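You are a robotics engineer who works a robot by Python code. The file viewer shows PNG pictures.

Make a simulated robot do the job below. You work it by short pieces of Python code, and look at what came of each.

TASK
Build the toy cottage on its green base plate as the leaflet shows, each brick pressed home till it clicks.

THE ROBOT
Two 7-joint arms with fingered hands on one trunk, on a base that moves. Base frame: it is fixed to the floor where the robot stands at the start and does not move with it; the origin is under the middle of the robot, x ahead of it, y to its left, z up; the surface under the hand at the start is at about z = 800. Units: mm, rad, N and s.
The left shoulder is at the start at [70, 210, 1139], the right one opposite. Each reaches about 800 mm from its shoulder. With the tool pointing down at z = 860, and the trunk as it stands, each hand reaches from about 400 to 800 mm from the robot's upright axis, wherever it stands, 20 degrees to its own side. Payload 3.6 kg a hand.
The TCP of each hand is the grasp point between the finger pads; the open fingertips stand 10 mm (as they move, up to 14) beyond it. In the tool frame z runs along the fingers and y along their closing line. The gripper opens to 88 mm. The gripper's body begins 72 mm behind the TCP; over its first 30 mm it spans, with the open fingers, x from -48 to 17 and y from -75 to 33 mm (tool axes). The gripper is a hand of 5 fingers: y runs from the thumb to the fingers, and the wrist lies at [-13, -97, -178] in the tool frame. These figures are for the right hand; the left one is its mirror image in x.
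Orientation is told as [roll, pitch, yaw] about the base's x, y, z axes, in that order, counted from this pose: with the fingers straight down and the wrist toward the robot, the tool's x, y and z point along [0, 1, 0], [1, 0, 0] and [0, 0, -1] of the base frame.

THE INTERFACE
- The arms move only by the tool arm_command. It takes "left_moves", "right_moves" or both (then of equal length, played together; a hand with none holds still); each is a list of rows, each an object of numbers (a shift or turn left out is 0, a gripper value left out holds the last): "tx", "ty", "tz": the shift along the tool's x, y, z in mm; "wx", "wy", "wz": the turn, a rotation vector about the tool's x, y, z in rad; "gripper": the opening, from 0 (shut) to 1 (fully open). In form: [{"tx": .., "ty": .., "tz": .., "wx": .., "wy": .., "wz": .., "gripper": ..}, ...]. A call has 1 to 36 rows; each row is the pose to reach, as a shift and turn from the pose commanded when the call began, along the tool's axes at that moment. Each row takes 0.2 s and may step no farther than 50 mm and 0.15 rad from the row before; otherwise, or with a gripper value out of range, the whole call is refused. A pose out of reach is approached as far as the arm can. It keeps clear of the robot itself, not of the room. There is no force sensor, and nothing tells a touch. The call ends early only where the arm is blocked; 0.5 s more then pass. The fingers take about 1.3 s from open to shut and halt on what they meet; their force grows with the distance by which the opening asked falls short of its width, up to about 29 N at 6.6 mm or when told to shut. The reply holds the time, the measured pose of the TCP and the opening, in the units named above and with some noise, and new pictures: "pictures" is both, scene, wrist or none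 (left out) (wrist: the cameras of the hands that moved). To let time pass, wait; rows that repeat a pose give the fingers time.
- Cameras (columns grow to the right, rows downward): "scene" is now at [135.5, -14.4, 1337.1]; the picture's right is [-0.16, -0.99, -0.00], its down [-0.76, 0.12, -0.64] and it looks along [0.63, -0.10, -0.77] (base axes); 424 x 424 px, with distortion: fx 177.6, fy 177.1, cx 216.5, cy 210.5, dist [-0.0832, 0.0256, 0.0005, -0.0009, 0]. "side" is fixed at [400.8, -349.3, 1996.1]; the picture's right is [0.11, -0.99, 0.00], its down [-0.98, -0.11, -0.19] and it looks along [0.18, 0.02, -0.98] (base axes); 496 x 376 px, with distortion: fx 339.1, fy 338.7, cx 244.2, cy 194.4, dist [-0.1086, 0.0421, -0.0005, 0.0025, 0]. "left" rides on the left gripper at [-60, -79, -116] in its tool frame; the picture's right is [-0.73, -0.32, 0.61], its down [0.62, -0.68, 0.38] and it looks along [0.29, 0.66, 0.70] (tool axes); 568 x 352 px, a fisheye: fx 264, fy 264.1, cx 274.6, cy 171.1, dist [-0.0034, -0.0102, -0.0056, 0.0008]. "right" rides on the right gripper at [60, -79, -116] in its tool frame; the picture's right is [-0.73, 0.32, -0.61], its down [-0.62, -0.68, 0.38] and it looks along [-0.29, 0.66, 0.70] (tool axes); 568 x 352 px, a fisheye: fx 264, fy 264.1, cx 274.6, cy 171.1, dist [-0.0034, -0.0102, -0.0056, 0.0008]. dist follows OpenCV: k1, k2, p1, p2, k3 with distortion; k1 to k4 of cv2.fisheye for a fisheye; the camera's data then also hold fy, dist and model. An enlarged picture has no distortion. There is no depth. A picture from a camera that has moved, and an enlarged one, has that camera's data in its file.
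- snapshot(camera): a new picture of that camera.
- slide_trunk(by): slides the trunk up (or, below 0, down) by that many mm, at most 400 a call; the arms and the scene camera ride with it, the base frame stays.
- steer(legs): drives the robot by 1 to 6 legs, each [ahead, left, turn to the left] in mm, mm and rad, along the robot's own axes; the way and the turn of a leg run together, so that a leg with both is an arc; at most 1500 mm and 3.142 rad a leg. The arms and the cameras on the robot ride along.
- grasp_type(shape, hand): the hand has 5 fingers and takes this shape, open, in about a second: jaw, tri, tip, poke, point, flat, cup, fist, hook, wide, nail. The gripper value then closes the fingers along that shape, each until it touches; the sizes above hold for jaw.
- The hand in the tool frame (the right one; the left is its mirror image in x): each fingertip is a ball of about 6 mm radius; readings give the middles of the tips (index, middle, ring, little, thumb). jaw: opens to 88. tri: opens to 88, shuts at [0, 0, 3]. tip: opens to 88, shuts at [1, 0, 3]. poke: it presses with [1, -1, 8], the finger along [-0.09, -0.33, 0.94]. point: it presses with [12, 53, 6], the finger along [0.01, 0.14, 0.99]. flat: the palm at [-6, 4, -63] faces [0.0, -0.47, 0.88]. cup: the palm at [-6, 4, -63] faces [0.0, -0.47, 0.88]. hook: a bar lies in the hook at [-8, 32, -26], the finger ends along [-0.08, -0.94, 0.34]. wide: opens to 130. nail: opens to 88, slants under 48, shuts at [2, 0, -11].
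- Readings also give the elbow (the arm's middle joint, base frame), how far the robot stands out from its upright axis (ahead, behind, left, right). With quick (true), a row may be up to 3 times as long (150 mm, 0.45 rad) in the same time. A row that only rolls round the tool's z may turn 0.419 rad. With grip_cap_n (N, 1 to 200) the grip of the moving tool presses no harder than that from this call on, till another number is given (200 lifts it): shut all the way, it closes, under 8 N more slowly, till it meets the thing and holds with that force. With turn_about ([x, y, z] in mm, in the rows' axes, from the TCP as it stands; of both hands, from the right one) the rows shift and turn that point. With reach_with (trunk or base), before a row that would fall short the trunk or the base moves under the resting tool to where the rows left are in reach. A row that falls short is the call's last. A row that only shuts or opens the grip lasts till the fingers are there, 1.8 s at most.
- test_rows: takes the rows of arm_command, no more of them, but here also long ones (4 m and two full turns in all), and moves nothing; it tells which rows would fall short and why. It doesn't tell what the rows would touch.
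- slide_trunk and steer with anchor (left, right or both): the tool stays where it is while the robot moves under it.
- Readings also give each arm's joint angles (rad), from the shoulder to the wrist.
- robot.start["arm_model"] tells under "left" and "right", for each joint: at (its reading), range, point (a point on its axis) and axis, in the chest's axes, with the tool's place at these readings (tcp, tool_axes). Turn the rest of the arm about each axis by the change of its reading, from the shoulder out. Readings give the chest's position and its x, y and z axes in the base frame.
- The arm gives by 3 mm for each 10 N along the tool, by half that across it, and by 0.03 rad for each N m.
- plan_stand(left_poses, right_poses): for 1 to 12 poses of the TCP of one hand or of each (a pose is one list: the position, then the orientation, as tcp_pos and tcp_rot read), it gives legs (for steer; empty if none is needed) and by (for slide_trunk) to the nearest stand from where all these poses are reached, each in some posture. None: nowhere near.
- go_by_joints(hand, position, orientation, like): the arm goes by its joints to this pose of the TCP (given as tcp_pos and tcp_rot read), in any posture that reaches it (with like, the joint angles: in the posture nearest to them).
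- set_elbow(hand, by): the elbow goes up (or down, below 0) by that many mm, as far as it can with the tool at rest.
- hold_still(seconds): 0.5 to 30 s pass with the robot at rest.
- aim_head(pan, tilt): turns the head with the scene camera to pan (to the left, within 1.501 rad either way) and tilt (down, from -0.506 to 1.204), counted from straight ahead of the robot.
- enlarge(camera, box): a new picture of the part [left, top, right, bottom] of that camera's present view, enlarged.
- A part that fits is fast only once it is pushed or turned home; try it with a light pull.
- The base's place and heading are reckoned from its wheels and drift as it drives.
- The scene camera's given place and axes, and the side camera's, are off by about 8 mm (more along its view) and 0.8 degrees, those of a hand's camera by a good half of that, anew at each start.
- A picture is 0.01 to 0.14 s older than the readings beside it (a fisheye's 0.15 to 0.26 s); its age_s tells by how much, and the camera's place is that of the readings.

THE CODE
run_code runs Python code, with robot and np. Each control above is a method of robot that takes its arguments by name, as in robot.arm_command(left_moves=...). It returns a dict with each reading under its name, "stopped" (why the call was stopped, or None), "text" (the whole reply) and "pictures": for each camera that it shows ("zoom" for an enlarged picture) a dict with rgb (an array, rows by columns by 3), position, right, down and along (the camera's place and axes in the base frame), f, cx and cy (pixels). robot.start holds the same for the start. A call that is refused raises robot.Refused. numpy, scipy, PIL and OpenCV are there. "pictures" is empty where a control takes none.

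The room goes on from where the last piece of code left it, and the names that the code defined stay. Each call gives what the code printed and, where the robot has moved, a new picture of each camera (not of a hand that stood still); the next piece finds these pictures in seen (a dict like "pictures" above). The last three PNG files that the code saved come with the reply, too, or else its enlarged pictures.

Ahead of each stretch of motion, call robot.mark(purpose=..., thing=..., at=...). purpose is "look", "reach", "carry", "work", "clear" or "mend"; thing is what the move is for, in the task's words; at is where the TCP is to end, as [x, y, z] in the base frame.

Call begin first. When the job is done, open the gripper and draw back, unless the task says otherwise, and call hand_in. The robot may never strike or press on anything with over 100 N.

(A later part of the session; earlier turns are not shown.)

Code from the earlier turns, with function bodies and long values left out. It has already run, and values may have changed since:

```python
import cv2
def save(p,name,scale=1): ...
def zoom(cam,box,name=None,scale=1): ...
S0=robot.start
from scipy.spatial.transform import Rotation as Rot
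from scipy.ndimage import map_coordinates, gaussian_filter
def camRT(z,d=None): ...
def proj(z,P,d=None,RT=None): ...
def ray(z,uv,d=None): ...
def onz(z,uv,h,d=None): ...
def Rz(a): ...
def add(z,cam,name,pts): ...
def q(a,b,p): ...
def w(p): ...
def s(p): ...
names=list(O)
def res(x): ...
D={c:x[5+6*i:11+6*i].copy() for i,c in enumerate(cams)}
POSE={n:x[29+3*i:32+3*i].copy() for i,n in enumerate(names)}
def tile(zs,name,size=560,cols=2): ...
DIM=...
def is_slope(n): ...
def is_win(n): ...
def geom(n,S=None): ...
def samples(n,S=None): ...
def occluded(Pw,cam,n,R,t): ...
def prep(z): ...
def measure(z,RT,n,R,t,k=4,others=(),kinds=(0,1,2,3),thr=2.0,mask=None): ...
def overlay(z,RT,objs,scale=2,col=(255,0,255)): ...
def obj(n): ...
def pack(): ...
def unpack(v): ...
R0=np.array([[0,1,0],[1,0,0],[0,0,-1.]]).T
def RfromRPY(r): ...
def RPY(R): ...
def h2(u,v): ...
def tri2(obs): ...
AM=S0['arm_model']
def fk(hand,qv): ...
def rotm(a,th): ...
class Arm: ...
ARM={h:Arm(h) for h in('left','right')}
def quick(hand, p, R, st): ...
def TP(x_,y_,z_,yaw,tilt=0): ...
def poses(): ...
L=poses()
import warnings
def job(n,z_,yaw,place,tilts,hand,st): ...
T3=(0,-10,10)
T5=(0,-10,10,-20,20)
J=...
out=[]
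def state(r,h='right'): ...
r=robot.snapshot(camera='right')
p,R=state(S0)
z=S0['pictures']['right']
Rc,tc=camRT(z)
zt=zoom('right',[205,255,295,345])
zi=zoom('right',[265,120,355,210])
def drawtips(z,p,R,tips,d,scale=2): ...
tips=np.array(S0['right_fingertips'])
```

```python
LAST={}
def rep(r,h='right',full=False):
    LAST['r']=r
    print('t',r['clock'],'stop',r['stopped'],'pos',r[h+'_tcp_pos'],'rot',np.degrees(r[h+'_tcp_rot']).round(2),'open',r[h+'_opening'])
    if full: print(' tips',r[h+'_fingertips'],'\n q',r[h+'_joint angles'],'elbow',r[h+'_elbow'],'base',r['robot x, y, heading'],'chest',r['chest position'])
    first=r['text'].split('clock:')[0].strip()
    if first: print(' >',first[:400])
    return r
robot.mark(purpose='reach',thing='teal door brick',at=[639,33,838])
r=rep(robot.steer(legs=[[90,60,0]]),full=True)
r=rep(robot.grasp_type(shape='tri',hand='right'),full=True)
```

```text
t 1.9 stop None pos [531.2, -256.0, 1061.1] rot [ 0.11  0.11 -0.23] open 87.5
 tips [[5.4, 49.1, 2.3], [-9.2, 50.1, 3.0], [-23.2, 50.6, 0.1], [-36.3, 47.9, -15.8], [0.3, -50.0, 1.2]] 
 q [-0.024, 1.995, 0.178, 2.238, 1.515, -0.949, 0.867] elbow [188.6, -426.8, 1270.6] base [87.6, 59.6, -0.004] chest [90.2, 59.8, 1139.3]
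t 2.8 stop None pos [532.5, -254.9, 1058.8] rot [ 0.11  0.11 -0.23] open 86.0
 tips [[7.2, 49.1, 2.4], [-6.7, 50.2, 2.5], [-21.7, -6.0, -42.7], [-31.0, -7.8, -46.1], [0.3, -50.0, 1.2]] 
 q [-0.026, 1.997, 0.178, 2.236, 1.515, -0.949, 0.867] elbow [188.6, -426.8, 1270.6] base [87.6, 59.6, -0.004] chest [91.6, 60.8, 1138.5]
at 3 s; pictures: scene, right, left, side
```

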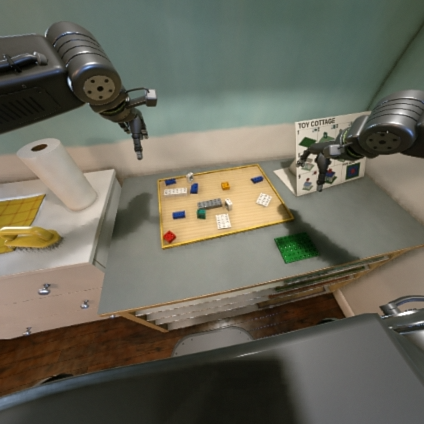

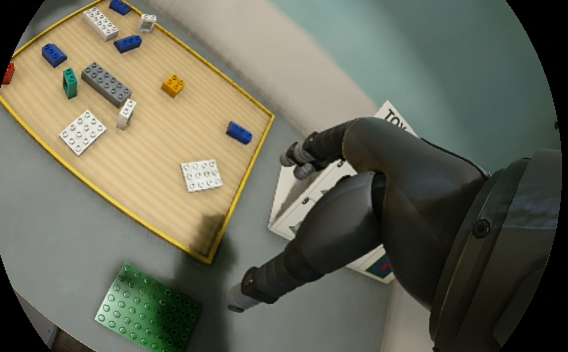

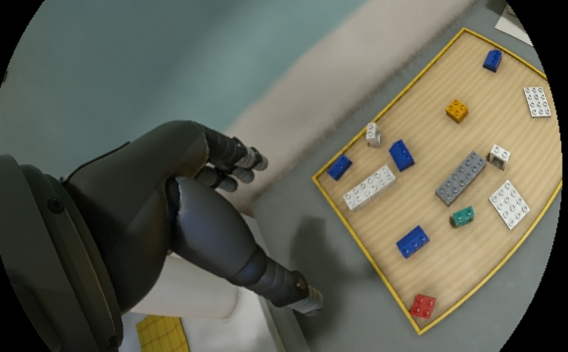

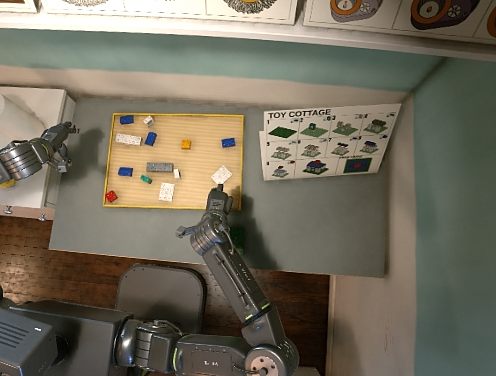

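```python
FE=S0['pictures']['right']; SC=S0['pictures']['scene']; SD=S0['pictures']['side']
def rawproj(cam,RT,P):
    Q=(np.atleast_2d(P)-RT[1])@RT[0]
    if cam in('right','left'):
        r=np.hypot(Q[:,0],Q[:,1]); th=np.arctan2(r,Q[:,2]); k=FE['dist']; td=th*(1+k[0]*th**2+k[1]*th**4+k[2]*th**6+k[3]*th**8)
        return np.stack([FE['f']*td*Q[:,0]/r+FE['cx'],FE['fy']*td*Q[:,1]/r+FE['cy']],1)
    C=SC if cam=='scene' else SD; a=Q[:,0]/Q[:,2]; b=Q[:,1]/Q[:,2]; r2=a*a+b*b; k=C['dist']; g=1+k[0]*r2+k[1]*r2*r2
    return np.stack([C['f']*a*g+C['cx'],C['fy']*b*g+C['cy']],1)
SIZE=dict(right=(568,352),left=(568,352),scene=(424,424),side=(496,376))
OBJ={n:obj(n)[1:] for n in names}      # map poses (R,t)
W=[np.eye(3),np.zeros(3)]              # reported frame -> map
def ob(ns): return [(n,)+tuple(OBJ[n]) for n in ns]
def mapRT(z,cam):
    R,t=camRT(z,D[cam])
    return (R,t) if cam=='side' else (W[0]@R,W[0]@t+W[1])
def zoomon(cam,RT,P,pad=8,minw=40):
    uv=rawproj(cam,RT,P); w_,h_=SIZE[cam]; lo=np.maximum(uv.min(0)-pad,0); hi=np.minimum(uv.max(0)+pad,[w_,h_])
    if (hi-lo).min()<12: return None
    c=(lo+hi)/2; s_=min(max((hi-lo).max(),minw),h_)/2; c=np.clip(c,s_,[w_-s_,h_-s_])
    return zoom(cam,[int(c[0]-s_),int(c[1]-s_),int(c[0]+s_),int(c[1]+s_)])
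def corners(objs):
    out=[]
    for n,R,t in objs:
        nx,ny,H=DIM[n]; H=(H or 6)+4; out+=[t+R@[a*nx*8,b*ny*8,c] for a in(-1,1) for b in(-1,1) for c in(0,H)]
    return np.array(out)
def coarse(z,RT,objs,occ,rad):
    g=prep(z); U=[];N=[]
    for n,R,t in objs:
        P,T,K=samples(n); Pw=P@R.T+t; ok=np.ones(len(P),bool)
        for m,R2,t2 in list(objs)+list(occ):
            if np.linalg.norm(t2-t)<160: ok&=~occluded(Pw,RT[1],m,R2,t2)
        ok&=((Pw-RT[1])@RT[0])[:,2]>10
        uv=proj(z,Pw[ok],RT=RT); tv=proj(z,Pw[ok]+.1*T[ok]@R.T,RT=RT)-uv; tv/=np.linalg.norm(tv,axis=1)[:,None]+1e-12; U.append(uv);N.append(np.stack([-tv[:,1],tv[:,0]],1))
    U=np.vstack(U);N=np.vstack(N); h,w_=g.shape[:2]; ok=(U[:,0]>0)&(U[:,0]<w_)&(U[:,1]>0)&(U[:,1]<h); U=U[ok];N=N[ok]
    if len(U)<10: return np.zeros(2)
    if len(U)>900: i=np.random.RandomState(0).choice(len(U),900,replace=False); U=U[i];N=N[i]
    gs=np.stack([gaussian_filter(g[...,i],1.2) for i in range(3)],-1); gy,gx=np.gradient(gs,axis=(0,1)); best=(-1,None)
    for du in range(-rad,rad+1,2):
        for dv in range(-rad,rad+1,2):
            u=np.clip((U[:,0]+du+.5).astype(int),0,w_-1); v=np.clip((U[:,1]+dv+.5).astype(int),0,h-1)
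            s_=np.minimum(np.linalg.norm(gx[v,u]*N[:,:1]+gy[v,u]*N[:,1:],axis=1),8).sum()
            if s_>best[0]: best=(s_,np.array([du,dv],float))
    return best[1]
def fitset(views,objs,occ=(),pt=5,pr=3,ks=(7,4,2.5,2.5),rad=0,mask=None,free=(0,1,2,3,4,5),verbose=False):
    # views: [(z,RT)]; moves the set objs rigidly; returns dR,dt (x->dR@x+dt), info
    c0=np.mean([t+R@[0,0,(DIM[n][2] or 6)/2] for n,R,t in objs],0); v=np.zeros(6); free=list(free)
    pw=np.concatenate([np.broadcast_to(pt,3),np.radians(np.broadcast_to(pr,3))])
    def tf(v): dR=Rot.from_rotvec(v[3:]).as_matrix(); return dR,c0+v[:3]-dR@c0
    for it,k in enumerate(ks):
        dR,dt=tf(v); cur=[(n,dR@R,dR@t+dt) for n,R,t in objs]; M=[]
        for z,RT in views:
            zz=z; sh=np.zeros(2); prep(z)
            if it==0 and rad: sh=coarse(z,RT,cur,occ,rad); zz=dict(z); zz['cx']+=sh[0]; zz['cy']+=sh[1]
            for (n,R,t),(_,Ro,to) in zip(cur,objs):
                idx,m,nv,wt=measure(zz,RT,n,R,t,k,[o for o in list(cur)+list(occ) if o[0]!=n],mask=mask)
                if len(idx)>5: M.append((z,RT,samples(n)[0][idx]@Ro.T+to,m,nv,wt))
        if not M: return np.eye(3),np.zeros(3),dict(n=0)
        def raw(vv):
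            dR,dt=tf(vv); return np.concatenate([((proj(z,P@dR.T+dt,RT=RT)-m)*nv).sum(1) for z,RT,P,m,nv,wt in M])
        wts=np.concatenate([a[5] for a in M]); sg=max(0.6,k/4)
        for j in range(12):
            r=raw(v); Jm=np.stack([(raw(v+np.eye(6)[i]*(1e-2 if i<3 else 1e-4))-r)/(1e-2 if i<3 else 1e-4) for i in free],1)
            s_=sg if (j>1 or it>0 or not rad) else 50
            w_=wts/(1+(r/s_)**2)/sg**2/4; Hs=Jm.T@(Jm*w_[:,None])+np.diag(1/pw[free]**2)
            v[free]-=np.linalg.solve(Hs,Jm.T@(w_*r)+v[free]/pw[free]**2)
    r=raw(v); sd=np.zeros(6); sd[free]=np.sqrt(np.diag(np.linalg.inv(Hs)))
    info=dict(n=len(r),inl=round(float(np.mean(abs(r)<1)),2),v=np.r_[v[:3],np.degrees(v[3:])].round(2),sd=np.r_[sd[:3],np.degrees(sd[3:])].round(2))
    return (*tf(v),info)
# nominal mount
def getmount(z,r): p,R=state(r); Rc,tc=camRT(z); return R.T@Rc,(tc-p)@R
for i in range(3):
    z=robot.snapshot(camera='right')['pictures']['right']; print(z['position'],np.round(z['along'],4).tolist(),getmount(z,LAST['r'])[1])
LOG=[]
def localize(groups,cam='right',rad=24,occ=None,show=None,pt=6,pr=1.0,mask=None,update=True):
    z0=robot.snapshot(camera=cam)['pictures'][cam]; RT=mapRT(z0,cam); zs=[]
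    for g in groups:
        z=zoomon(cam,RT,corners(ob(g)))
        if z is not None: zs.append(z)
    ns=list(dict.fromkeys(sum(groups,[]))); objs=ob(ns)
    occ=ob([n for n in OBJ if n not in ns]) if occ is None else occ
    dR,dt,info=fitset([(z,RT) for z in zs],objs,occ,pt,pr,rad=rad,mask=mask)
    RT2=(dR.T@RT[0],dR.T@(RT[1]-dt)); print('loc',info)
    if cam=='right': LOG.append((z0,RT2,LAST['r'],info)); LAST['RT']=RT2
    if show: tile([overlay(z,RT2,ob(list(OBJ)),1 if len(zs)>2 else 2) for z in zs],show,568 if len(zs)>2 else 800,cols=min(2,len(zs)))
    return RT2,zs,z0
RT,zs,z0=localize([['base'],['door','grey','win1','plA'],['plB','s4']],show='a.png')
Rr,tr=camRT(z0,D['right']); print(RT[1]-tr,np.degrees(Rot.from_matrix(RT[0]@Rr.T).as_rotvec()))
```

```text
[ 454.5 -196.5 1178.3] [0.6546, -0.2906, -0.6978] [  58.33  -78.47 -119.23]
[ 454.5 -196.5 1178.3] [0.6546, -0.2906, -0.6978] [  58.33  -78.47 -119.23]
[ 454.5 -196.5 1178.3] [0.6546, -0.2906, -0.6978] [  58.33  -78.47 -119.23]
loc {'n': 3601, 'inl': 0.9, 'v': array([-1.36, -3.11,  1.1 ,  0.01,  0.1 , -0.12]), 'sd': array([0.02, 0.02, 0.04, 0.02, 0.02, 0.01])}
[ 0.88  2.76 -1.43] [-0.01 -0.1   0.12]
at 3 s; pictures: a.png
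```

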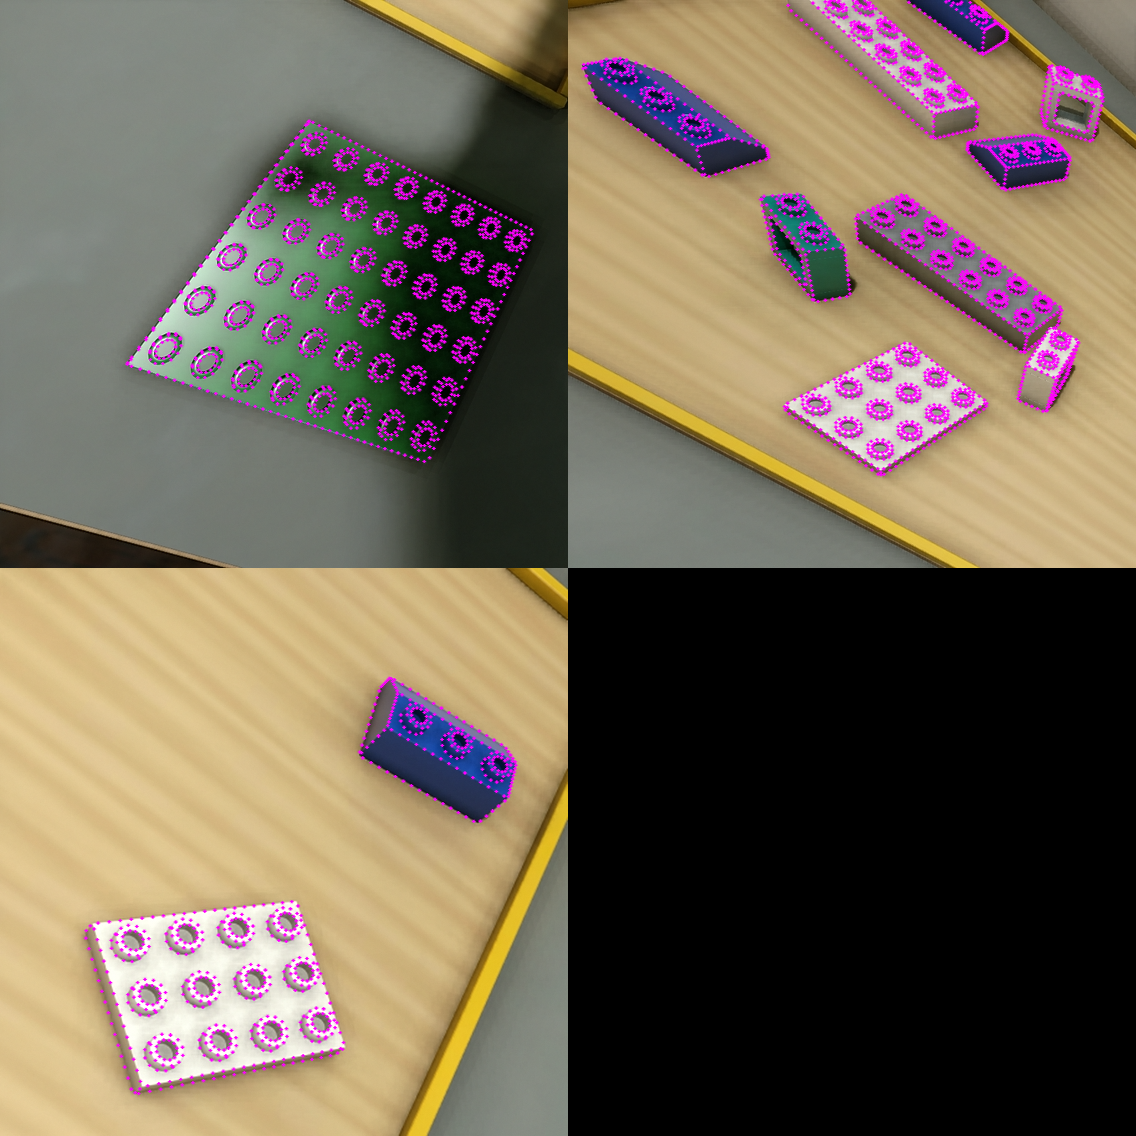

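```python
from scipy.spatial.transform import Slerp
MR=Rot.from_matrix(np.array([[-0.7249,-0.6255,-0.2885],[0.323,-0.6787,0.6596],[-0.6084,0.385,0.694]])).as_matrix(); MT=np.array([60.,-79,-116])
def mount():
    d=D['right']; return MR@Rot.from_rotvec(d[3:]).as_matrix(),MT+MR@d[:3]
def tool_from(RT):
    Rm,tm=mount(); R=RT[0]@Rm.T; return RT[1]-R@tm,R
def setW(z0,RT):
    Rr,tr=camRT(z0,D['right']); W[0]=RT[0]@Rr.T; W[1]=RT[1]-W[0]@tr
def toolnow():
    z=robot.snapshot(camera='right')['pictures']['right']; return tool_from(mapRT(z,'right'))
def show_pose(p,R,lab=''): print(lab,np.round(p,2),np.degrees(RPY(R)).round(2))
def TR(yaw,tilt=0,lean=0): return Rz(np.radians(yaw))@R0@rotm([0,1,0],np.radians(tilt))@rotm([1,0,0],np.radians(lean))
def row(cur,p,R,g=None):
    t=cur[1].T@(p-cur[0]); w_=Rot.from_matrix(cur[1].T@R).as_rotvec()
    d=dict(tx=t[0],ty=t[1],tz=t[2],wx=w_[0],wy=w_[1],wz=w_[2]); d={k:round(float(v),5) for k,v in d.items()}
    if g is not None: d['gripper']=float(np.clip(g,0,1))
    return d
def path(cur,way,step=38,astep=0.12,g=None,blend=25,nmin=1,rspan=(0,1)):
    # way: list of positions; last entry (p,R). Smooth corners, eased ends. g=(g0,g1,s0,s1)
    pts=[cur[0]]+[np.array(w_,float) for w_ in way[:-1]]+[np.array(way[-1][0],float)]; R1=way[-1][1]
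    dense=[pts[0]]
    for i in range(1,len(pts)-1):
        a,b,c=pts[i-1],pts[i],pts[i+1]; d1=min(blend,np.linalg.norm(b-a)*.5); d2=min(blend,np.linalg.norm(c-b)*.5)
        p0=b+(a-b)/np.linalg.norm(a-b)*d1; p2=b+(c-b)/np.linalg.norm(c-b)*d2
        dense+=[(1-s)**2*p0+2*s*(1-s)*b+s*s*p2 for s in np.linspace(0,1,9)]
    dense.append(pts[-1]); dense=np.array(dense); sl=np.r_[0,np.cumsum(np.linalg.norm(np.diff(dense,axis=0),axis=1)+1e-9)]
    rv=Rot.from_matrix(cur[1].T@R1).as_rotvec(); ang=np.linalg.norm(rv)
    n=max(nmin,int(np.ceil(1.25*max(sl[-1]/step,ang/astep/(rspan[1]-rspan[0]))))); rows=[]
    for i in range(1,n+1):
        u=i/n; s=.5*u+.5*u*u*(3-2*u); p=np.array([np.interp(s*sl[-1],sl,dense[:,k]) for k in range(3)])
        sr=np.clip((s-rspan[0])/(rspan[1]-rspan[0]),0,1); gg=None
        if g is not None: gg=g[0]+(g[1]-g[0])*np.clip((s-g[2])/(g[3]-g[2]),0,1)
        rows.append(row(cur,p,cur[1]@Rot.from_rotvec(rv*sr).as_matrix(),gg))
    return rows
def run(rows,test=True,full=True,**kw):
    if test:
        t=robot.test_rows(right_moves=rows)['text']; print('test:',t[:400])
    return rep(robot.arm_command(right_moves=rows,**kw),full=full)
setW(z0,RT); cur=tool_from(RT); show_pose(*cur)
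rows=path(cur,[(np.array([*POSE['door'][:2],880]),TR(-17.2))],g=(1,36/88,.2,.9))
print(len(rows),robot.test_rows(right_moves=rows)['text'])
```

```text
[ 533.81 -253.8  1060.52] [ 0.08  0.2  -0.16]
12 right hand would fall short: row 8, 9, 10, 11, 12 (row 8: joint 1, 2 at its end (1 is at the shoulder); short by 4.0 mm and 0.0 rad; another posture of the arm reaches the last pose; with reach_with the robot looks for a place from which the rows are in reach)
right fingertips at the last pose, as now bent (base frame): [[685.0, 25.0, 878.0], [682.0, 11.0, 877.0], [624.0, 14.0, 924.0], [620.0, 5.0, 926.0], [589.0, 47.0, 879.0]]
at 3 s; pictures: scene, side
```

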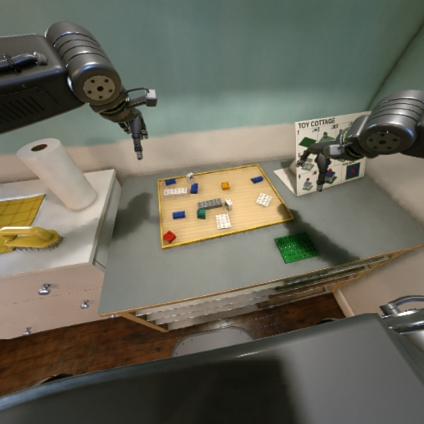

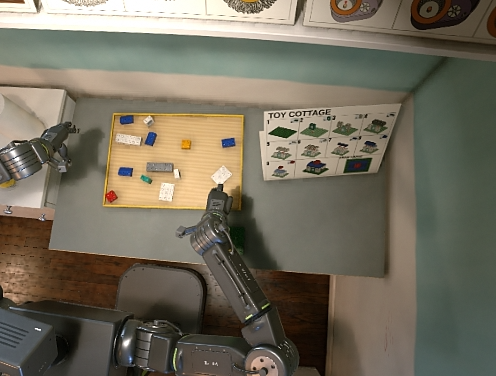

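```python
def fkq(hand,qv):
    A=ARM[hand]; R=np.eye(3);t=np.zeros(3); pts=[];axs=[]
    for i in range(7):
        pts.append(R@A.P[i]+t);axs.append(R@A.A[i]); Ri=rotm(A.A[i],qv[i]-A.q0[i]); t=R@(A.P[i]-Ri@A.P[i])+t; R=R@Ri
    return R@A.t+t,R@A.R,np.array(pts),np.array(axs)
def chest(r=None):
    r=r or LAST['r']; return np.array(r['chest axes']).T,np.array(r['chest position'])
def ik(p,R,q0,ch,hand='right',it=80,pull=.02,qref=None):
    A=ARM[hand]; pc=ch[0].T@(p-ch[1]); Rc=ch[0].T@R; qv=np.array(q0,float); mid=A.rg.mean(1); hw=(A.rg[:,1]-A.rg[:,0])/2
    for i in range(it):
        pp,RR,pts,axs=fkq(hand,qv); e=np.r_[(pc-pp)/300,Rot.from_matrix(Rc@RR.T).as_rotvec()]
        Jm=np.vstack([np.cross(axs,pp-pts).T/300,axs.T]); Ji=Jm.T@np.linalg.inv(Jm@Jm.T+1e-3*np.eye(6))
        g=-((qv-mid)/hw)**5/hw*pull*20 if i<it-15 else np.zeros(7)
        dq=Ji@e+(np.eye(7)-Ji@Jm)@g; dq*=min(1,.3/(abs(dq).max()+1e-9)); qv=np.clip(qv+dq,A.rg[:,0],A.rg[:,1])
    pp,RR,pts,axs=fkq(hand,qv); err=np.linalg.norm(pc-pp)+300*np.linalg.norm(Rot.from_matrix(Rc@RR.T).as_rotvec())
    return qv,err,np.minimum(qv-A.rg[:,0],A.rg[:,1]-qv).min(),ch[0]@pts[3]+ch[1]
def iks(p,R,ch,n=25,hand='right'):
    rs=np.random.RandomState(1); A=ARM[hand]; out=[]
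    for i in range(n):
        qv,err,m,el=ik(p,R,rs.uniform(A.rg[:,0],A.rg[:,1]),ch,hand)
        if err<1 and not any(abs(qv-o[0]).max()<.3 for o in out): out.append((qv,m,el))
    return sorted(out,key=lambda o:-o[1])
qn=np.array(LAST['r']['right_joint angles']); ch=chest()
for lab,(p,R) in dict(door=(np.array([639,33,900.]),TR(-17.2)),place=(np.array([434,-276,845.]),TR(2.6)),w1=(np.array([668,-77,845.]),TR(107.8)),w1b=(np.array([668,-77,845.]),TR(-72.2))).items():
    print(lab)
    for qv,m,el in iks(p,R,ch):
        dev=[]
        if lab=='door':
            P=np.array([ch[0]@fkq('right',qn+(qv-qn)*s)[0]+ch[1] for s in np.linspace(0,1,7)]); dev=P.round(0).tolist()
        print('  ',qv,round(m,2),el.round(0),dev)
```

```text
door
   [ 1.94  0.17 -2.23  1.71 -1.95  1.12 -1.16] 0.29 [ 450. -180. 1233.] [[529.0, -254.0, 1060.0], [609.0, -311.0, 1072.0], [668.0, -256.0, 1078.0], [676.0, -87.0, 1088.0], [599.0, 93.0, 1046.0], [541.0, 137.0, 926.0], [639.0, 33.0, 900.0]]
   [ 1.91  0.2  -2.18  1.71  1.16 -1.16  1.96] 0.26 [ 452. -187. 1225.] [[529.0, -254.0, 1060.0], [538.0, -284.0, 1012.0], [564.0, -228.0, 954.0], [586.0, -117.0, 919.0], [588.0, -6.0, 901.0], [591.0, 50.0, 885.0], [639.0, 33.0, 900.0]]
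place
   [ 0.91  1.76 -1.49  2.45 -2.61  0.73 -1.99] 0.06 [ 136. -456. 1158.] []
   [-0.83  1.08  0.51  2.45 -2.42  1.04 -2.54] 0.06 [  77. -426. 1030.] []
   [-0.75  1.    0.48  2.45  0.74 -1.1   0.53] 0.06 [  72. -415. 1009.] []
   [ 0.39  1.79 -1.03  2.45  0.44 -0.67  1.3 ] 0.06 [ 154. -454. 1185.] []
   [ 1.03  1.76 -1.6   2.45  0.55 -0.74  1.12] 0.06 [ 132. -456. 1153.] []
   [-0.02  1.89 -0.69  2.45  0.3  -0.62  1.54] 0.06 [ 181. -446. 1217.] []
   [-0.56  2.35 -0.44  2.45  2.81  0.63 -0.64] 0.05 [ 290. -377. 1299.] []
   [2.18 0.14 2.56 2.45 2.41 1.06 0.26] 0.01 [ 420. -208. 1290.] []
w1
   [ 1.51  0.44 -1.93  0.9  -0.69  1.24  1.46] 0.18 [ 446. -256. 1111.] []
   [ 1.42  0.46 -1.7   0.9   2.25 -1.3  -1.61] 0.11 [ 441. -261. 1091.] []
w1b
   [ 1.84  0.08 -2.45  1.32 -1.51  1.3  -0.73] 0.11 [ 461. -155. 1198.] []
   [ 1.83  0.08 -2.44  1.32  1.61 -1.32  2.42] 0.1 [ 461. -157. 1196.] []
at 3 s; pictures: none, as the robot has not moved
```

```python
PS={'door':(639,33,842,-17,0),'win1':(668,-77,842,108,0),'win1b':(668,-77,842,-72,0),'win2':(860,61,842,49,0),'grey':(691,-6,818,94,0),'white':(783,127,818,87,0),'plA':(604,-44,812,-1,0),'plB':(685,-233,812,-40,0),
's1':(663,119,812,2,0),'s2':(857,150,818,103,-15),'s3':(795,40,818,-11,0),'s4':(805,-245,830,-75,0),'red':(565,155,818,42,0),
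'P0':(434,-244,842,2.6,0),'P0hi':(458,-251,915,2.6,0),'P90':(474,-275,818,92.6,0),'P90hi':(448,-251,905,92.6,0),'P90t':(468,-251,870,92.6,-15)}
seeds=[[1.9,.2,-2.2,1.7,1.2,-1.1,2.0],[1.0,.6,-1.4,1.5,1.2,-.9,1.0],[1.4,.45,-1.7,.9,2.2,-1.2,-1.5],[.3,.9,-1.,2.2,.6,-.8,1.]]
def bestik(v,st):
    ch=(Rz(np.radians(st[2])),np.array([st[0],st[1],st[3]],float)); b=(-1,None,None)
    for s_ in seeds:
        qv,err,m,el=ik(np.array(v[:3],float),TR(v[3],v[4]),s_,ch,it=45)
        if err<1.5 and qv[5]<0 and m>b[0] and el[2]>900: b=(m,qv,el)
    return b
for st in [(60,25,60,1100),(60,50,60,1140),(70,0,70,1100),(55,75,50,1100),(85,0,80,1120)]:
    print(st,{k:round(float(bestik(v,st)[0]),2) for k,v in PS.items()})
```

```text
(60, 25, 60, 1100) {'door': 0.18, 'win1': 0.27, 'win1b': 0.32, 'win2': 0.72, 'grey': 0.53, 'white': 0.55, 'plA': 0.07, 'plB': 0.35, 's1': 0.32, 's2': 0.39, 's3': 0.57, 's4': 0.38, 'red': 0.11, 'P0': -1.0, 'P0hi': -1.0, 'P90': -1.0, 'P90hi': -1.0, 'P90t': 0.12}
(60, 50, 60, 1140) {'door': 0.21, 'win1': 0.28, 'win1b': 0.29, 'win2': 0.68, 'grey': 0.51, 'white': 0.54, 'plA': 0.16, 'plB': 0.45, 's1': 0.34, 's2': 0.33, 's3': 0.63, 's4': 0.46, 'red': 0.14, 'P0': -1.0, 'P0hi': -1.0, 'P90': -1.0, 'P90hi': -1.0, 'P90t': 0.13}
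(70, 0, 70, 1100) {'door': 0.11, 'win1': 0.26, 'win1b': 0.3, 'win2': 0.76, 'grey': 0.36, 'white': 0.52, 'plA': 0.03, 'plB': 0.37, 's1': 0.29, 's2': 0.42, 's3': 0.53, 's4': 0.54, 'red': 0.04, 'P0': -1.0, 'P0hi': -1.0, 'P90': -1.0, 'P90hi': 0.0, 'P90t': -1.0}
(55, 75, 50, 1100) {'door': 0.22, 'win1': 0.23, 'win1b': 0.32, 'win2': 0.67, 'grey': 0.47, 'white': 0.48, 'plA': 0.13, 'plB': 0.45, 's1': 0.16, 's2': 0.19, 's3': 0.33, 's4': 0.49, 'red': 0.14, 'P0': -1.0, 'P0hi': -1.0, 'P90': 0.05, 'P90hi': -1.0, 'P90t': -1.0}
(85, 0, 80, 1120) {'door': 0.07, 'win1': 0.06, 'win1b': 0.24, 'win2': 0.49, 'grey': 0.12, 'white': 0.54, 'plA': 0.06, 'plB': 0.47, 's1': 0.23, 's2': 0.34, 's3': 0.49, 's4': 0.5, 'red': -1.0, 'P0': -1.0, 'P0hi': -1.0, 'P90': -1.0, 'P90hi': -1.0, 'P90t': -1.0}
at 3 s; pictures: none, as the robot has not moved
```

```python
for st in [(60,50,60,1140),(60,100,60,1140),(55,125,45,1100)]:
    ch=(Rz(np.radians(st[2])),np.array([st[0],st[1],st[3]],float)); print(st)
    for k in('P0','P90'):
        v=PS[k]
        for qv,m,el in iks(np.array(v[:3],float),TR(v[3],v[4]),ch,n=20)[:3]: print('  ',k,qv,round(m,2),el.round(0))
```

```text
(60, 50, 60, 1140)
   P0 [ 0.24  2.04 -2.55  2.3  -1.2  -1.28 -2.98] 0.01 [ 491. -183. 1257.]
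   P90 [ 0.79  2.26 -2.49  1.61  0.32  1.03  0.22] 0.08 [ 418. -246. 1250.]
   P90 [ 0.51  2.04 -2.51  1.61  0.7   1.17 -0.05] 0.05 [ 478. -207. 1238.]
   P90 [-0.09  1.82 -2.26  1.61 -2.09 -1.41  2.89] 0.01 [ 530. -160. 1195.]
(60, 100, 60, 1140)
   P0 [-0.93 -0.34  1.73  2.12 -1.83  1.23  2.65] 0.06 [  88. -118.  966.]
   P0 [-0.95 -0.35  1.72  2.12  1.32 -1.22 -0.49] 0.06 [  86. -120.  970.]
   P90 [ 1.05  2.37 -2.53  1.38  0.04  1.16  0.4 ] 0.03 [ 375. -226. 1222.]
(55, 125, 45, 1100)
   P0 [-0.05  2.27 -2.09  2.26  1.77  1.04  0.3 ] 0.26 [ 424. -157. 1279.]
   P0 [-0.14  2.24 -2.06  2.26 -1.35 -1.1  -2.83] 0.17 [ 439. -150. 1271.]
   P0 [-1.06 -0.06  1.57  2.26  1.31 -1.24 -0.28] 0.1 [  68. -172.  948.]
   P90 [ 0.33  2.11 -2.02  1.51  0.38  1.19  0.24] 0.23 [ 406. -210. 1225.]
   P90 [ 1.22  2.41 -2.01  1.51  2.57 -1.25 -2.21] 0.16 [ 267. -278. 1160.]
   P90 [ 0.24  2.09 -2.    1.51 -2.69 -1.21 -2.95] 0.05 [ 418. -203. 1224.]
at 3 s; pictures: none, as the robot has not moved
```

```python
PS.update({'win2t':(860,61,842,49,-10),'whitet':(783,127,818,87,-10),'s4t':(805,-245,830,-75,10)})
seeds=[[1.9,.2,-2.2,1.7,1.2,-1.1,2.0],[1.4,.45,-1.7,.9,2.2,-1.2,-1.5],[1.3,1.2,-1.9,2.3,.5,-.8,1.3],[-.3,.6,0,2.3,.8,-1.1,.6]]
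for st in [(88,60,0,1140),(72,125,20,1100),(72,175,20,1080),(64,125,30,1100),(64,175,30,1080)]:
    B={k:bestik(v,st) for k,v in PS.items()}
    print(st,{k:round(float(b[0]),2) for k,b in B.items()})
    for k in('P0','P90','P90hi'): print('    ',k,B[k][1],B[k][2])
```

```text
(88, 60, 0, 1140) {'door': 0.24, 'win1': 0.1, 'win1b': 0.1, 'win2': -1.0, 'grey': 0.26, 'white': -1.0, 'plA': 0.29, 'plB': 0.26, 's1': 0.33, 's2': -1.0, 's3': 0.31, 's4': -1.0, 'red': 0.54, 'P0': 0.02, 'P0hi': 0.01, 'P90': 0.36, 'P90hi': 0.24, 'P90t': 0.46, 'win2t': -1.0, 'whitet': -1.0, 's4t': 0.26}
     P0 [-0.7   1.15  0.3   2.5   0.6  -1.08  0.78] [ 101.78 -433.52 1033.71]
     P90 [ 1.27  1.39 -1.69  1.75  2.15 -1.05 -1.55] [ 233.38 -446.25 1112.64]
     P90hi [ 1.47  1.53 -1.66  2.    2.12 -1.18 -1.32] [ 197.57 -454.63 1133.87]
(72, 125, 20, 1100) {'door': 0.12, 'win1': 0.09, 'win1b': 0.0, 'win2': -1.0, 'grey': 0.31, 'white': 0.19, 'plA': 0.29, 'plB': 0.26, 's1': 0.27, 's2': -1.0, 's3': 0.39, 's4': 0.14, 'red': 0.37, 'P0': 0.08, 'P0hi': 0.1, 'P90': 0.25, 'P90hi': 0.18, 'P90t': 0.34, 'win2t': 0.63, 'whitet': 0.45, 's4t': 0.21}
     P0 [-0.99  0.43  1.16  2.43  1.08 -1.23  0.07] [  55.01 -266.85  944.42]
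     P90 [ 1.11  1.95 -1.65  1.68  2.41 -1.17 -1.9 ] [ 234.77 -353.64 1136.11]
     P90hi [ 0.97  2.15 -1.36  1.9   2.48 -1.24 -1.78] [ 191.46 -344.25 1186.83]
(72, 175, 20, 1080) {'door': 0.09, 'win1': -1.0, 'win1b': -1.0, 'win2': -1.0, 'grey': 0.23, 'white': 0.18, 'plA': 0.29, 'plB': 0.32, 's1': 0.27, 's2': -1.0, 's3': 0.4, 's4': 0.17, 'red': 0.29, 'P0': 0.13, 'P0hi': 0.09, 'P90': 0.12, 'P90hi': 0.07, 'P90t': 0.21, 'win2t': 0.59, 'whitet': 0.41, 's4t': 0.24}
     P0 [-1.02  0.47  1.31  2.29  1.24 -1.25 -0.07] [  58.92 -228.02  937.2 ]
     P90 [ 0.99  1.95 -1.56  1.51  2.5  -1.29 -2.04] [ 239.48 -301.52 1128.18]
     P90hi [ 0.83  2.17 -1.31  1.72  2.59 -1.35 -1.95] [ 198.2  -287.74 1187.35]
(64, 125, 30, 1100) {'door': 0.01, 'win1': 0.09, 'win1b': -1.0, 'win2': 0.52, 'grey': 0.35, 'white': 0.3, 'plA': 0.23, 'plB': 0.37, 's1': 0.22, 's2': -1.0, 's3': 0.37, 's4': 0.13, 'red': 0.27, 'P0': 0.12, 'P0hi': 0.02, 'P90': 0.23, 'P90hi': 0.16, 'P90t': 0.16, 'win2t': 0.69, 'whitet': 0.52, 's4t': 0.2}
     P0 [-1.03  0.21  1.34  2.39  1.17 -1.23 -0.08] [  57.32 -226.5   943.46]
     P90 [ 1.19  2.15 -1.81  1.65  2.47 -1.19 -2.01] [ 244.54 -326.86 1147.23]
     P90hi [ 1.03  2.36 -1.55  1.87  2.53 -1.26 -1.91] [ 200.27 -312.3  1202.59]
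(64, 175, 30, 1080) {'door': 0.01, 'win1': -1.0, 'win1b': -1.0, 'win2': 0.46, 'grey': 0.25, 'white': 0.25, 'plA': 0.24, 'plB': 0.46, 's1': 0.23, 's2': -1.0, 's3': 0.38, 's4': 0.16, 'red': 0.19, 'P0': 0.09, 'P0hi': 0.0, 'P90': 0.09, 'P90hi': 0.04, 'P90t': 0.18, 'win2t': 0.64, 'whitet': 0.47, 's4t': 0.24}
     P0 [-1.07  0.27  1.46  2.23  1.32 -1.26 -0.19] [  65.14 -192.85  937.96]
     P90 [ 1.11  2.13 -1.77  1.45  2.56 -1.32 -2.15] [ 254.04 -274.38 1137.64]
     P90hi [ 0.92  2.35 -1.53  1.67  2.63 -1.38 -2.07] [ 211.88 -256.96 1198.71]
at 3 s; pictures: none, as the robot has not moved
```

```python
for hz in (1200,1230):
    st=(88,60,0,hz); print(hz)
    for k in('door','win1','win1b','grey','P0','P0hi','P90'):
        b=bestik(PS[k],st); print('  ',k,round(b[0],2),b[1],b[2])
ch=(np.eye(3),np.array([90,60,1210.]))
qv,err,m,el=ik(np.array([639,33,915.]),TR(-17.2),[1.91,0.2,-2.18,1.71,1.16,-1.16,1.96],ch); print(qv,err,m,el)
for s_ in np.linspace(0,1,9):
    p,R,pts,_=fkq('right',qn+(qv-qn)*s_); print((p+ch[1]).round(0),R[:,2],(pts[5]+ch[1]).round(0))
```

```text
1200
   door 0.22 [ 1.52  0.21 -2.1   1.53  0.83 -1.19  1.97] [ 459.64 -187.46 1170.47]
   win1 0.11 [ 1.27  0.36 -1.62  0.68  2.19 -1.31 -1.75] [ 439.44 -228.99 1111.58]
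   win1b 0.1 [ 1.62  0.09 -2.37  1.18  1.46 -1.32  2.43] [ 463.37 -155.93 1196.47]
   grey 0.25 [ 1.19  0.16 -1.45  0.51  2.01 -1.16 -1.53] [ 441.69 -171.3  1088.78]
   P0 0.15 [-0.61  1.05  0.06  2.37  0.43 -0.98  0.74] [  93.6  -417.06 1060.69]
   P0hi 0.08 [-0.62  1.27  0.28  2.44  0.68 -1.05  0.83] [ 129.85 -444.89 1116.64]
   P90 0.46 [ 1.08  1.31 -1.64  1.64  2.16 -0.96 -1.66] [ 250.04 -437.93 1147.9 ]
1230
   door 0.22 [ 1.41  0.21 -2.05  1.47  0.75 -1.19  1.95] [ 454.82 -186.98 1168.48]
   win1 0.08 [ 1.21  0.27 -1.57  0.51  2.15 -1.33 -1.84] [ 438.75 -204.28 1122.68]
   win1b 0.09 [ 1.52  0.08 -2.33  1.1   1.39 -1.32  2.42] [ 461.56 -154.07 1196.54]
   grey -1 None None
   P0 0.22 [-0.57  0.95  0.    2.29  0.38 -0.95  0.66] [  83.42 -398.76 1064.22]
   P0hi 0.13 [-0.57  1.27  0.12  2.39  0.57 -0.99  0.87] [ 132.72 -443.57 1141.35]
   P90 0.49 [ 0.98  1.25 -1.6   1.56  2.16 -0.92 -1.72] [ 257.6  -431.86 1161.6 ]
[ 1.73  0.2  -2.16  1.65  1.01 -1.18  1.99] 3.447481398667585e-13 0.23781856624451003 [ 461.25 -186.71 1244.95]
[ 529. -253. 1133.] [ 0. -0. -1.] [ 432. -266. 1311.]
[ 535. -289. 1093.] [ 0.01  0.25 -0.97] [ 437. -321. 1268.]
[ 549. -277. 1039.] [-0.    0.47 -0.88] [ 456. -335. 1209.]
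[ 568. -220.  988.] [-0.06  0.62 -0.79] [ 488. -303. 1155.]
[ 583. -136.  952.] [-0.15  0.67 -0.73] [ 523. -234. 1119.]
[587. -50. 929.] [-0.25  0.63 -0.74] [ 545. -146. 1103.]
[587.  14. 911.] [-0.29  0.49 -0.82] [ 550.  -59. 1097.]
[599.  41. 901.] [-0.22  0.27 -0.94] [ 545.   10. 1094.]
[639.  33. 915.] [-0. -0. -1.] [ 543.   50. 1093.]
at 3 s; pictures: none, as the robot has not moved
```

```python
def torep(p,R): return (W[0].T@(p-W[1])).tolist(),RPY(W[0].T@R).tolist()
r=rep(robot.slide_trunk(by=65))
pp,oo=torep(np.array([*POSE['door'][:2],912]),TR(-17.2))
r=rep(robot.go_by_joints(hand='right',position=pp,orientation=oo,like=[1.7,0.2,-2.15,1.65,1.0,-1.18,1.99]),full=True)
RT,zs,z0=localize([['door'],['grey','plA'],['s1']],show='a.png'); setW(z0,RT); cur=tool_from(RT); show_pose(*cur)
```

```text
t 4.1 stop None pos [532.2, -255.7, 1123.1] rot [ 0.11  0.11 -0.23] open 86.0
t 8.0 stop None pos [639.7, 29.9, 912.5] rot [  0.     0.23 -17.48] open 86.0
 tips [[7.2, 49.1, 2.4], [-6.7, 50.2, 2.5], [-20.9, -6.2, -46.2], [-30.4, -7.8, -51.8], [0.3, -50.0, 1.2]] 
 q [1.677, 0.255, -2.063, 1.679, 0.953, -1.265, 1.953] elbow [462.8, -203.7, 1223.6] base [87.6, 59.6, -0.004] chest [93.5, 62.3, 1205.8]
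loc {'n': 1441, 'inl': 0.81, 'v': array([-1.46,  1.86, -0.96,  0.19, -0.01,  0.01]), 'sd': array([0.02, 0.02, 0.05, 0.03, 0.03, 0.02])}
 [640.04  32.29 912.89] [ -0.14   0.2  -17.56]
at 8 s; pictures: scene, right, left, side, a.png
```

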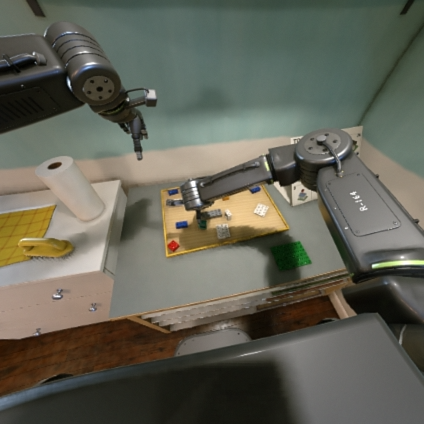

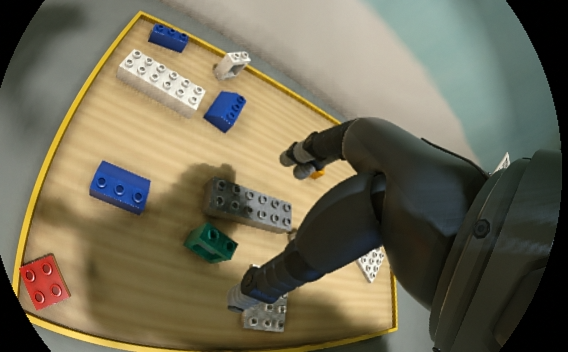

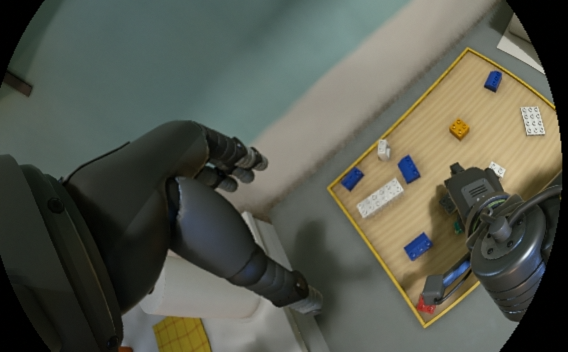

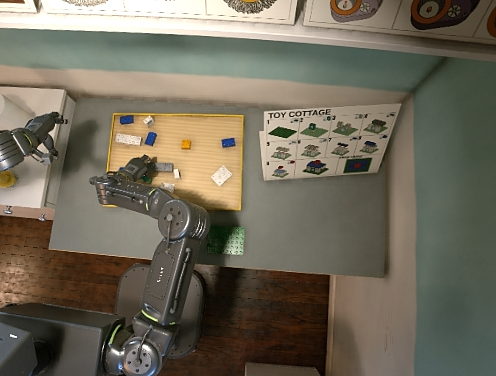

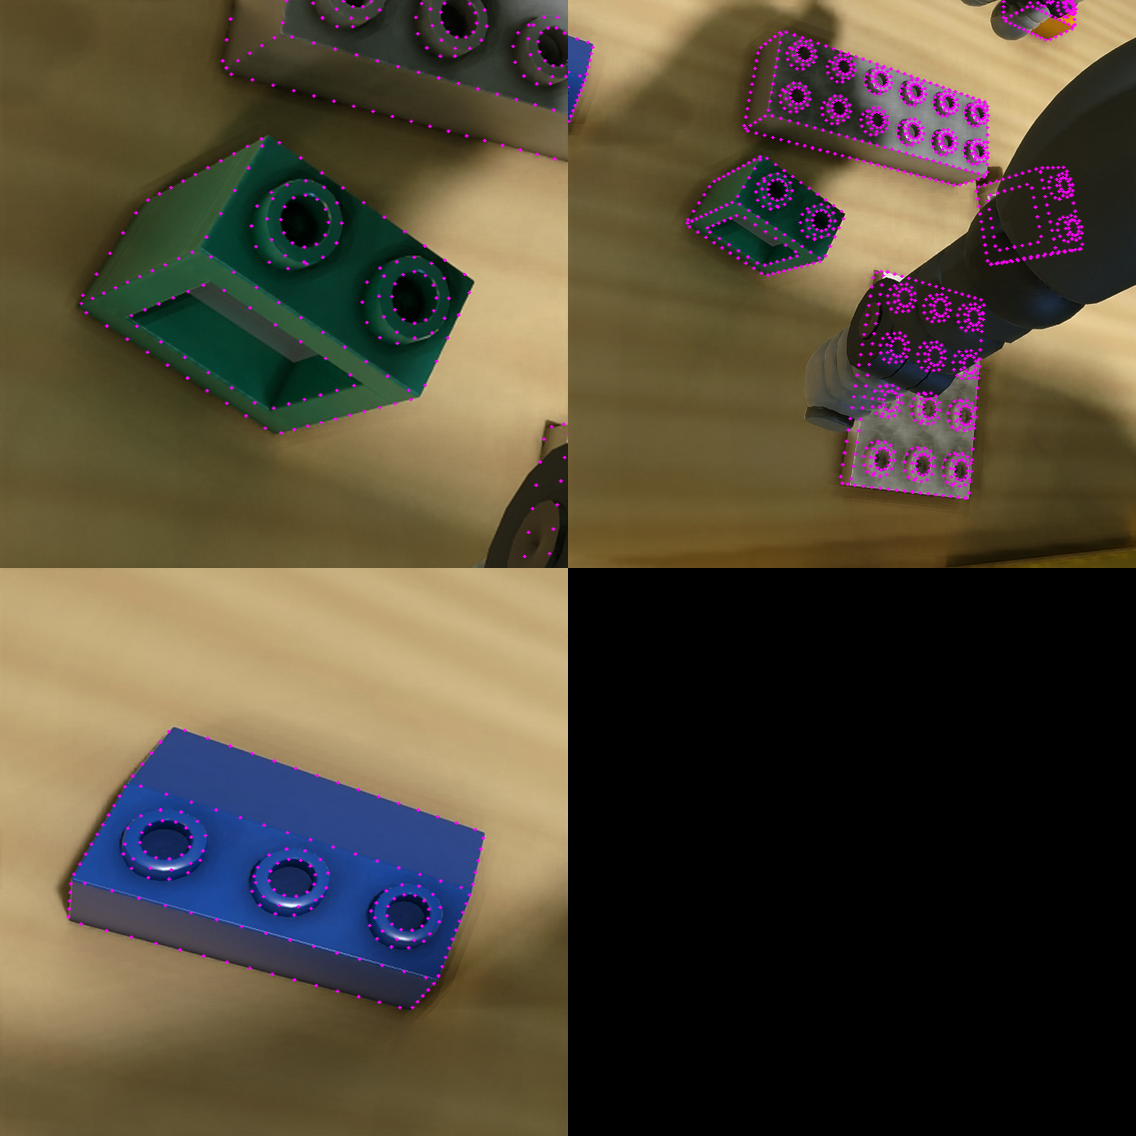

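```python
rows=path(cur,[(np.array([*POSE['door'][:2],843.0]),TR(-17.2))],step=16,g=(1,30/88,0,.7))
r=run(rows)
RT,zs,z0=localize([['door'],['s1'],['white']]); setW(z0,RT); cur=tool_from(RT); show_pose(*cur)
tips=np.array(r['right_fingertips']); print('tips map',(cur[0]+tips@cur[1].T)[[0,1,4]])
zt=zoomon('right',RT,cur[0]+np.array([[25,25,10],[-25,-25,-40],[25,-25,10],[-25,25,-40]]))
def drawtipsRT(z,RT,cur,tips,scale=2,im=None):
    if im is None: im=cv2.resize(z['rgb'],None,fx=scale,fy=scale,interpolation=cv2.INTER_CUBIC)
    for tp in tips:
        c=cur[0]+cur[1]@tp; v=c-RT[1]; v/=np.linalg.norm(v); e1=np.cross(v,[0,0,1]); e1/=np.linalg.norm(e1); e2=np.cross(v,e1); an=np.arange(24)*np.pi/12
        for u,v_ in proj(z,c+6*(np.cos(an)[:,None]*e1+np.sin(an)[:,None]*e2),RT=RT):
            if abs(u)<4000 and abs(v_)<4000: cv2.circle(im,(int((u+.5)*scale),int((v_+.5)*scale)),2,(255,255,0),-1)
    return im
RTs,zss,_=localize([['door','plA','s1']],cam='scene')
z2=zoomon('scene',RTs,corners(ob(['door'])),minw=26)
tile([drawtipsRT(zt,RT,cur,tips[[0,1,4]]),drawtipsRT(z2,RTs,cur,tips[[0,1,4]],im=overlay(z2,RTs,ob(['door','grey'])))],'a.png',800)
```

```text
test: every row is in reach
right fingertips at the last pose, as now bent (base frame): [[687.0, 23.0, 841.0], [683.0, 10.0, 840.0], [626.0, 13.0, 889.0], [622.0, 4.0, 895.0], [590.0, 46.0, 842.0]]
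t 9.7 stop None pos [638.3, 31.9, 843.8] rot [  0.29  -0.11 -16.84] open 29.2
 tips [[6.4, 20.0, 3.1], [-7.3, 20.3, 3.7], [-20.9, -6.2, -46.2], [-30.4, -7.8, -51.8], [-0.4, -20.5, 1.5]] 
 q [1.531, 0.201, -2.133, 1.564, 0.82, -1.182, 2.019] elbow [462.1, -187.9, 1180.8] base [87.6, 59.6, -0.004] chest [93.0, 60.6, 1207.9]
loc {'n': 707, 'inl': 0.93, 'v': array([ 1.36, -2.35,  0.41, -0.13, -0.16,  0.  ]), 'sd': array([0.06, 0.02, 0.08, 0.04, 0.03, 0.01])}
 [638.12  34.17 844.76] [  0.11   0.15 -17.  ]
tips map [[659.12  34.45 841.62]
 [655.4   21.26 840.99]
 [618.4   39.78 843.31]]
loc {'n': 788, 'inl': 0.79, 'v': array([-0.57,  1.85,  0.03, -0.16, -0.29, -0.03]), 'sd': array([0.35, 0.07, 0.52, 0.23, 0.27, 0.15])}
at 10 s; pictures: scene, right, side, a.png
```

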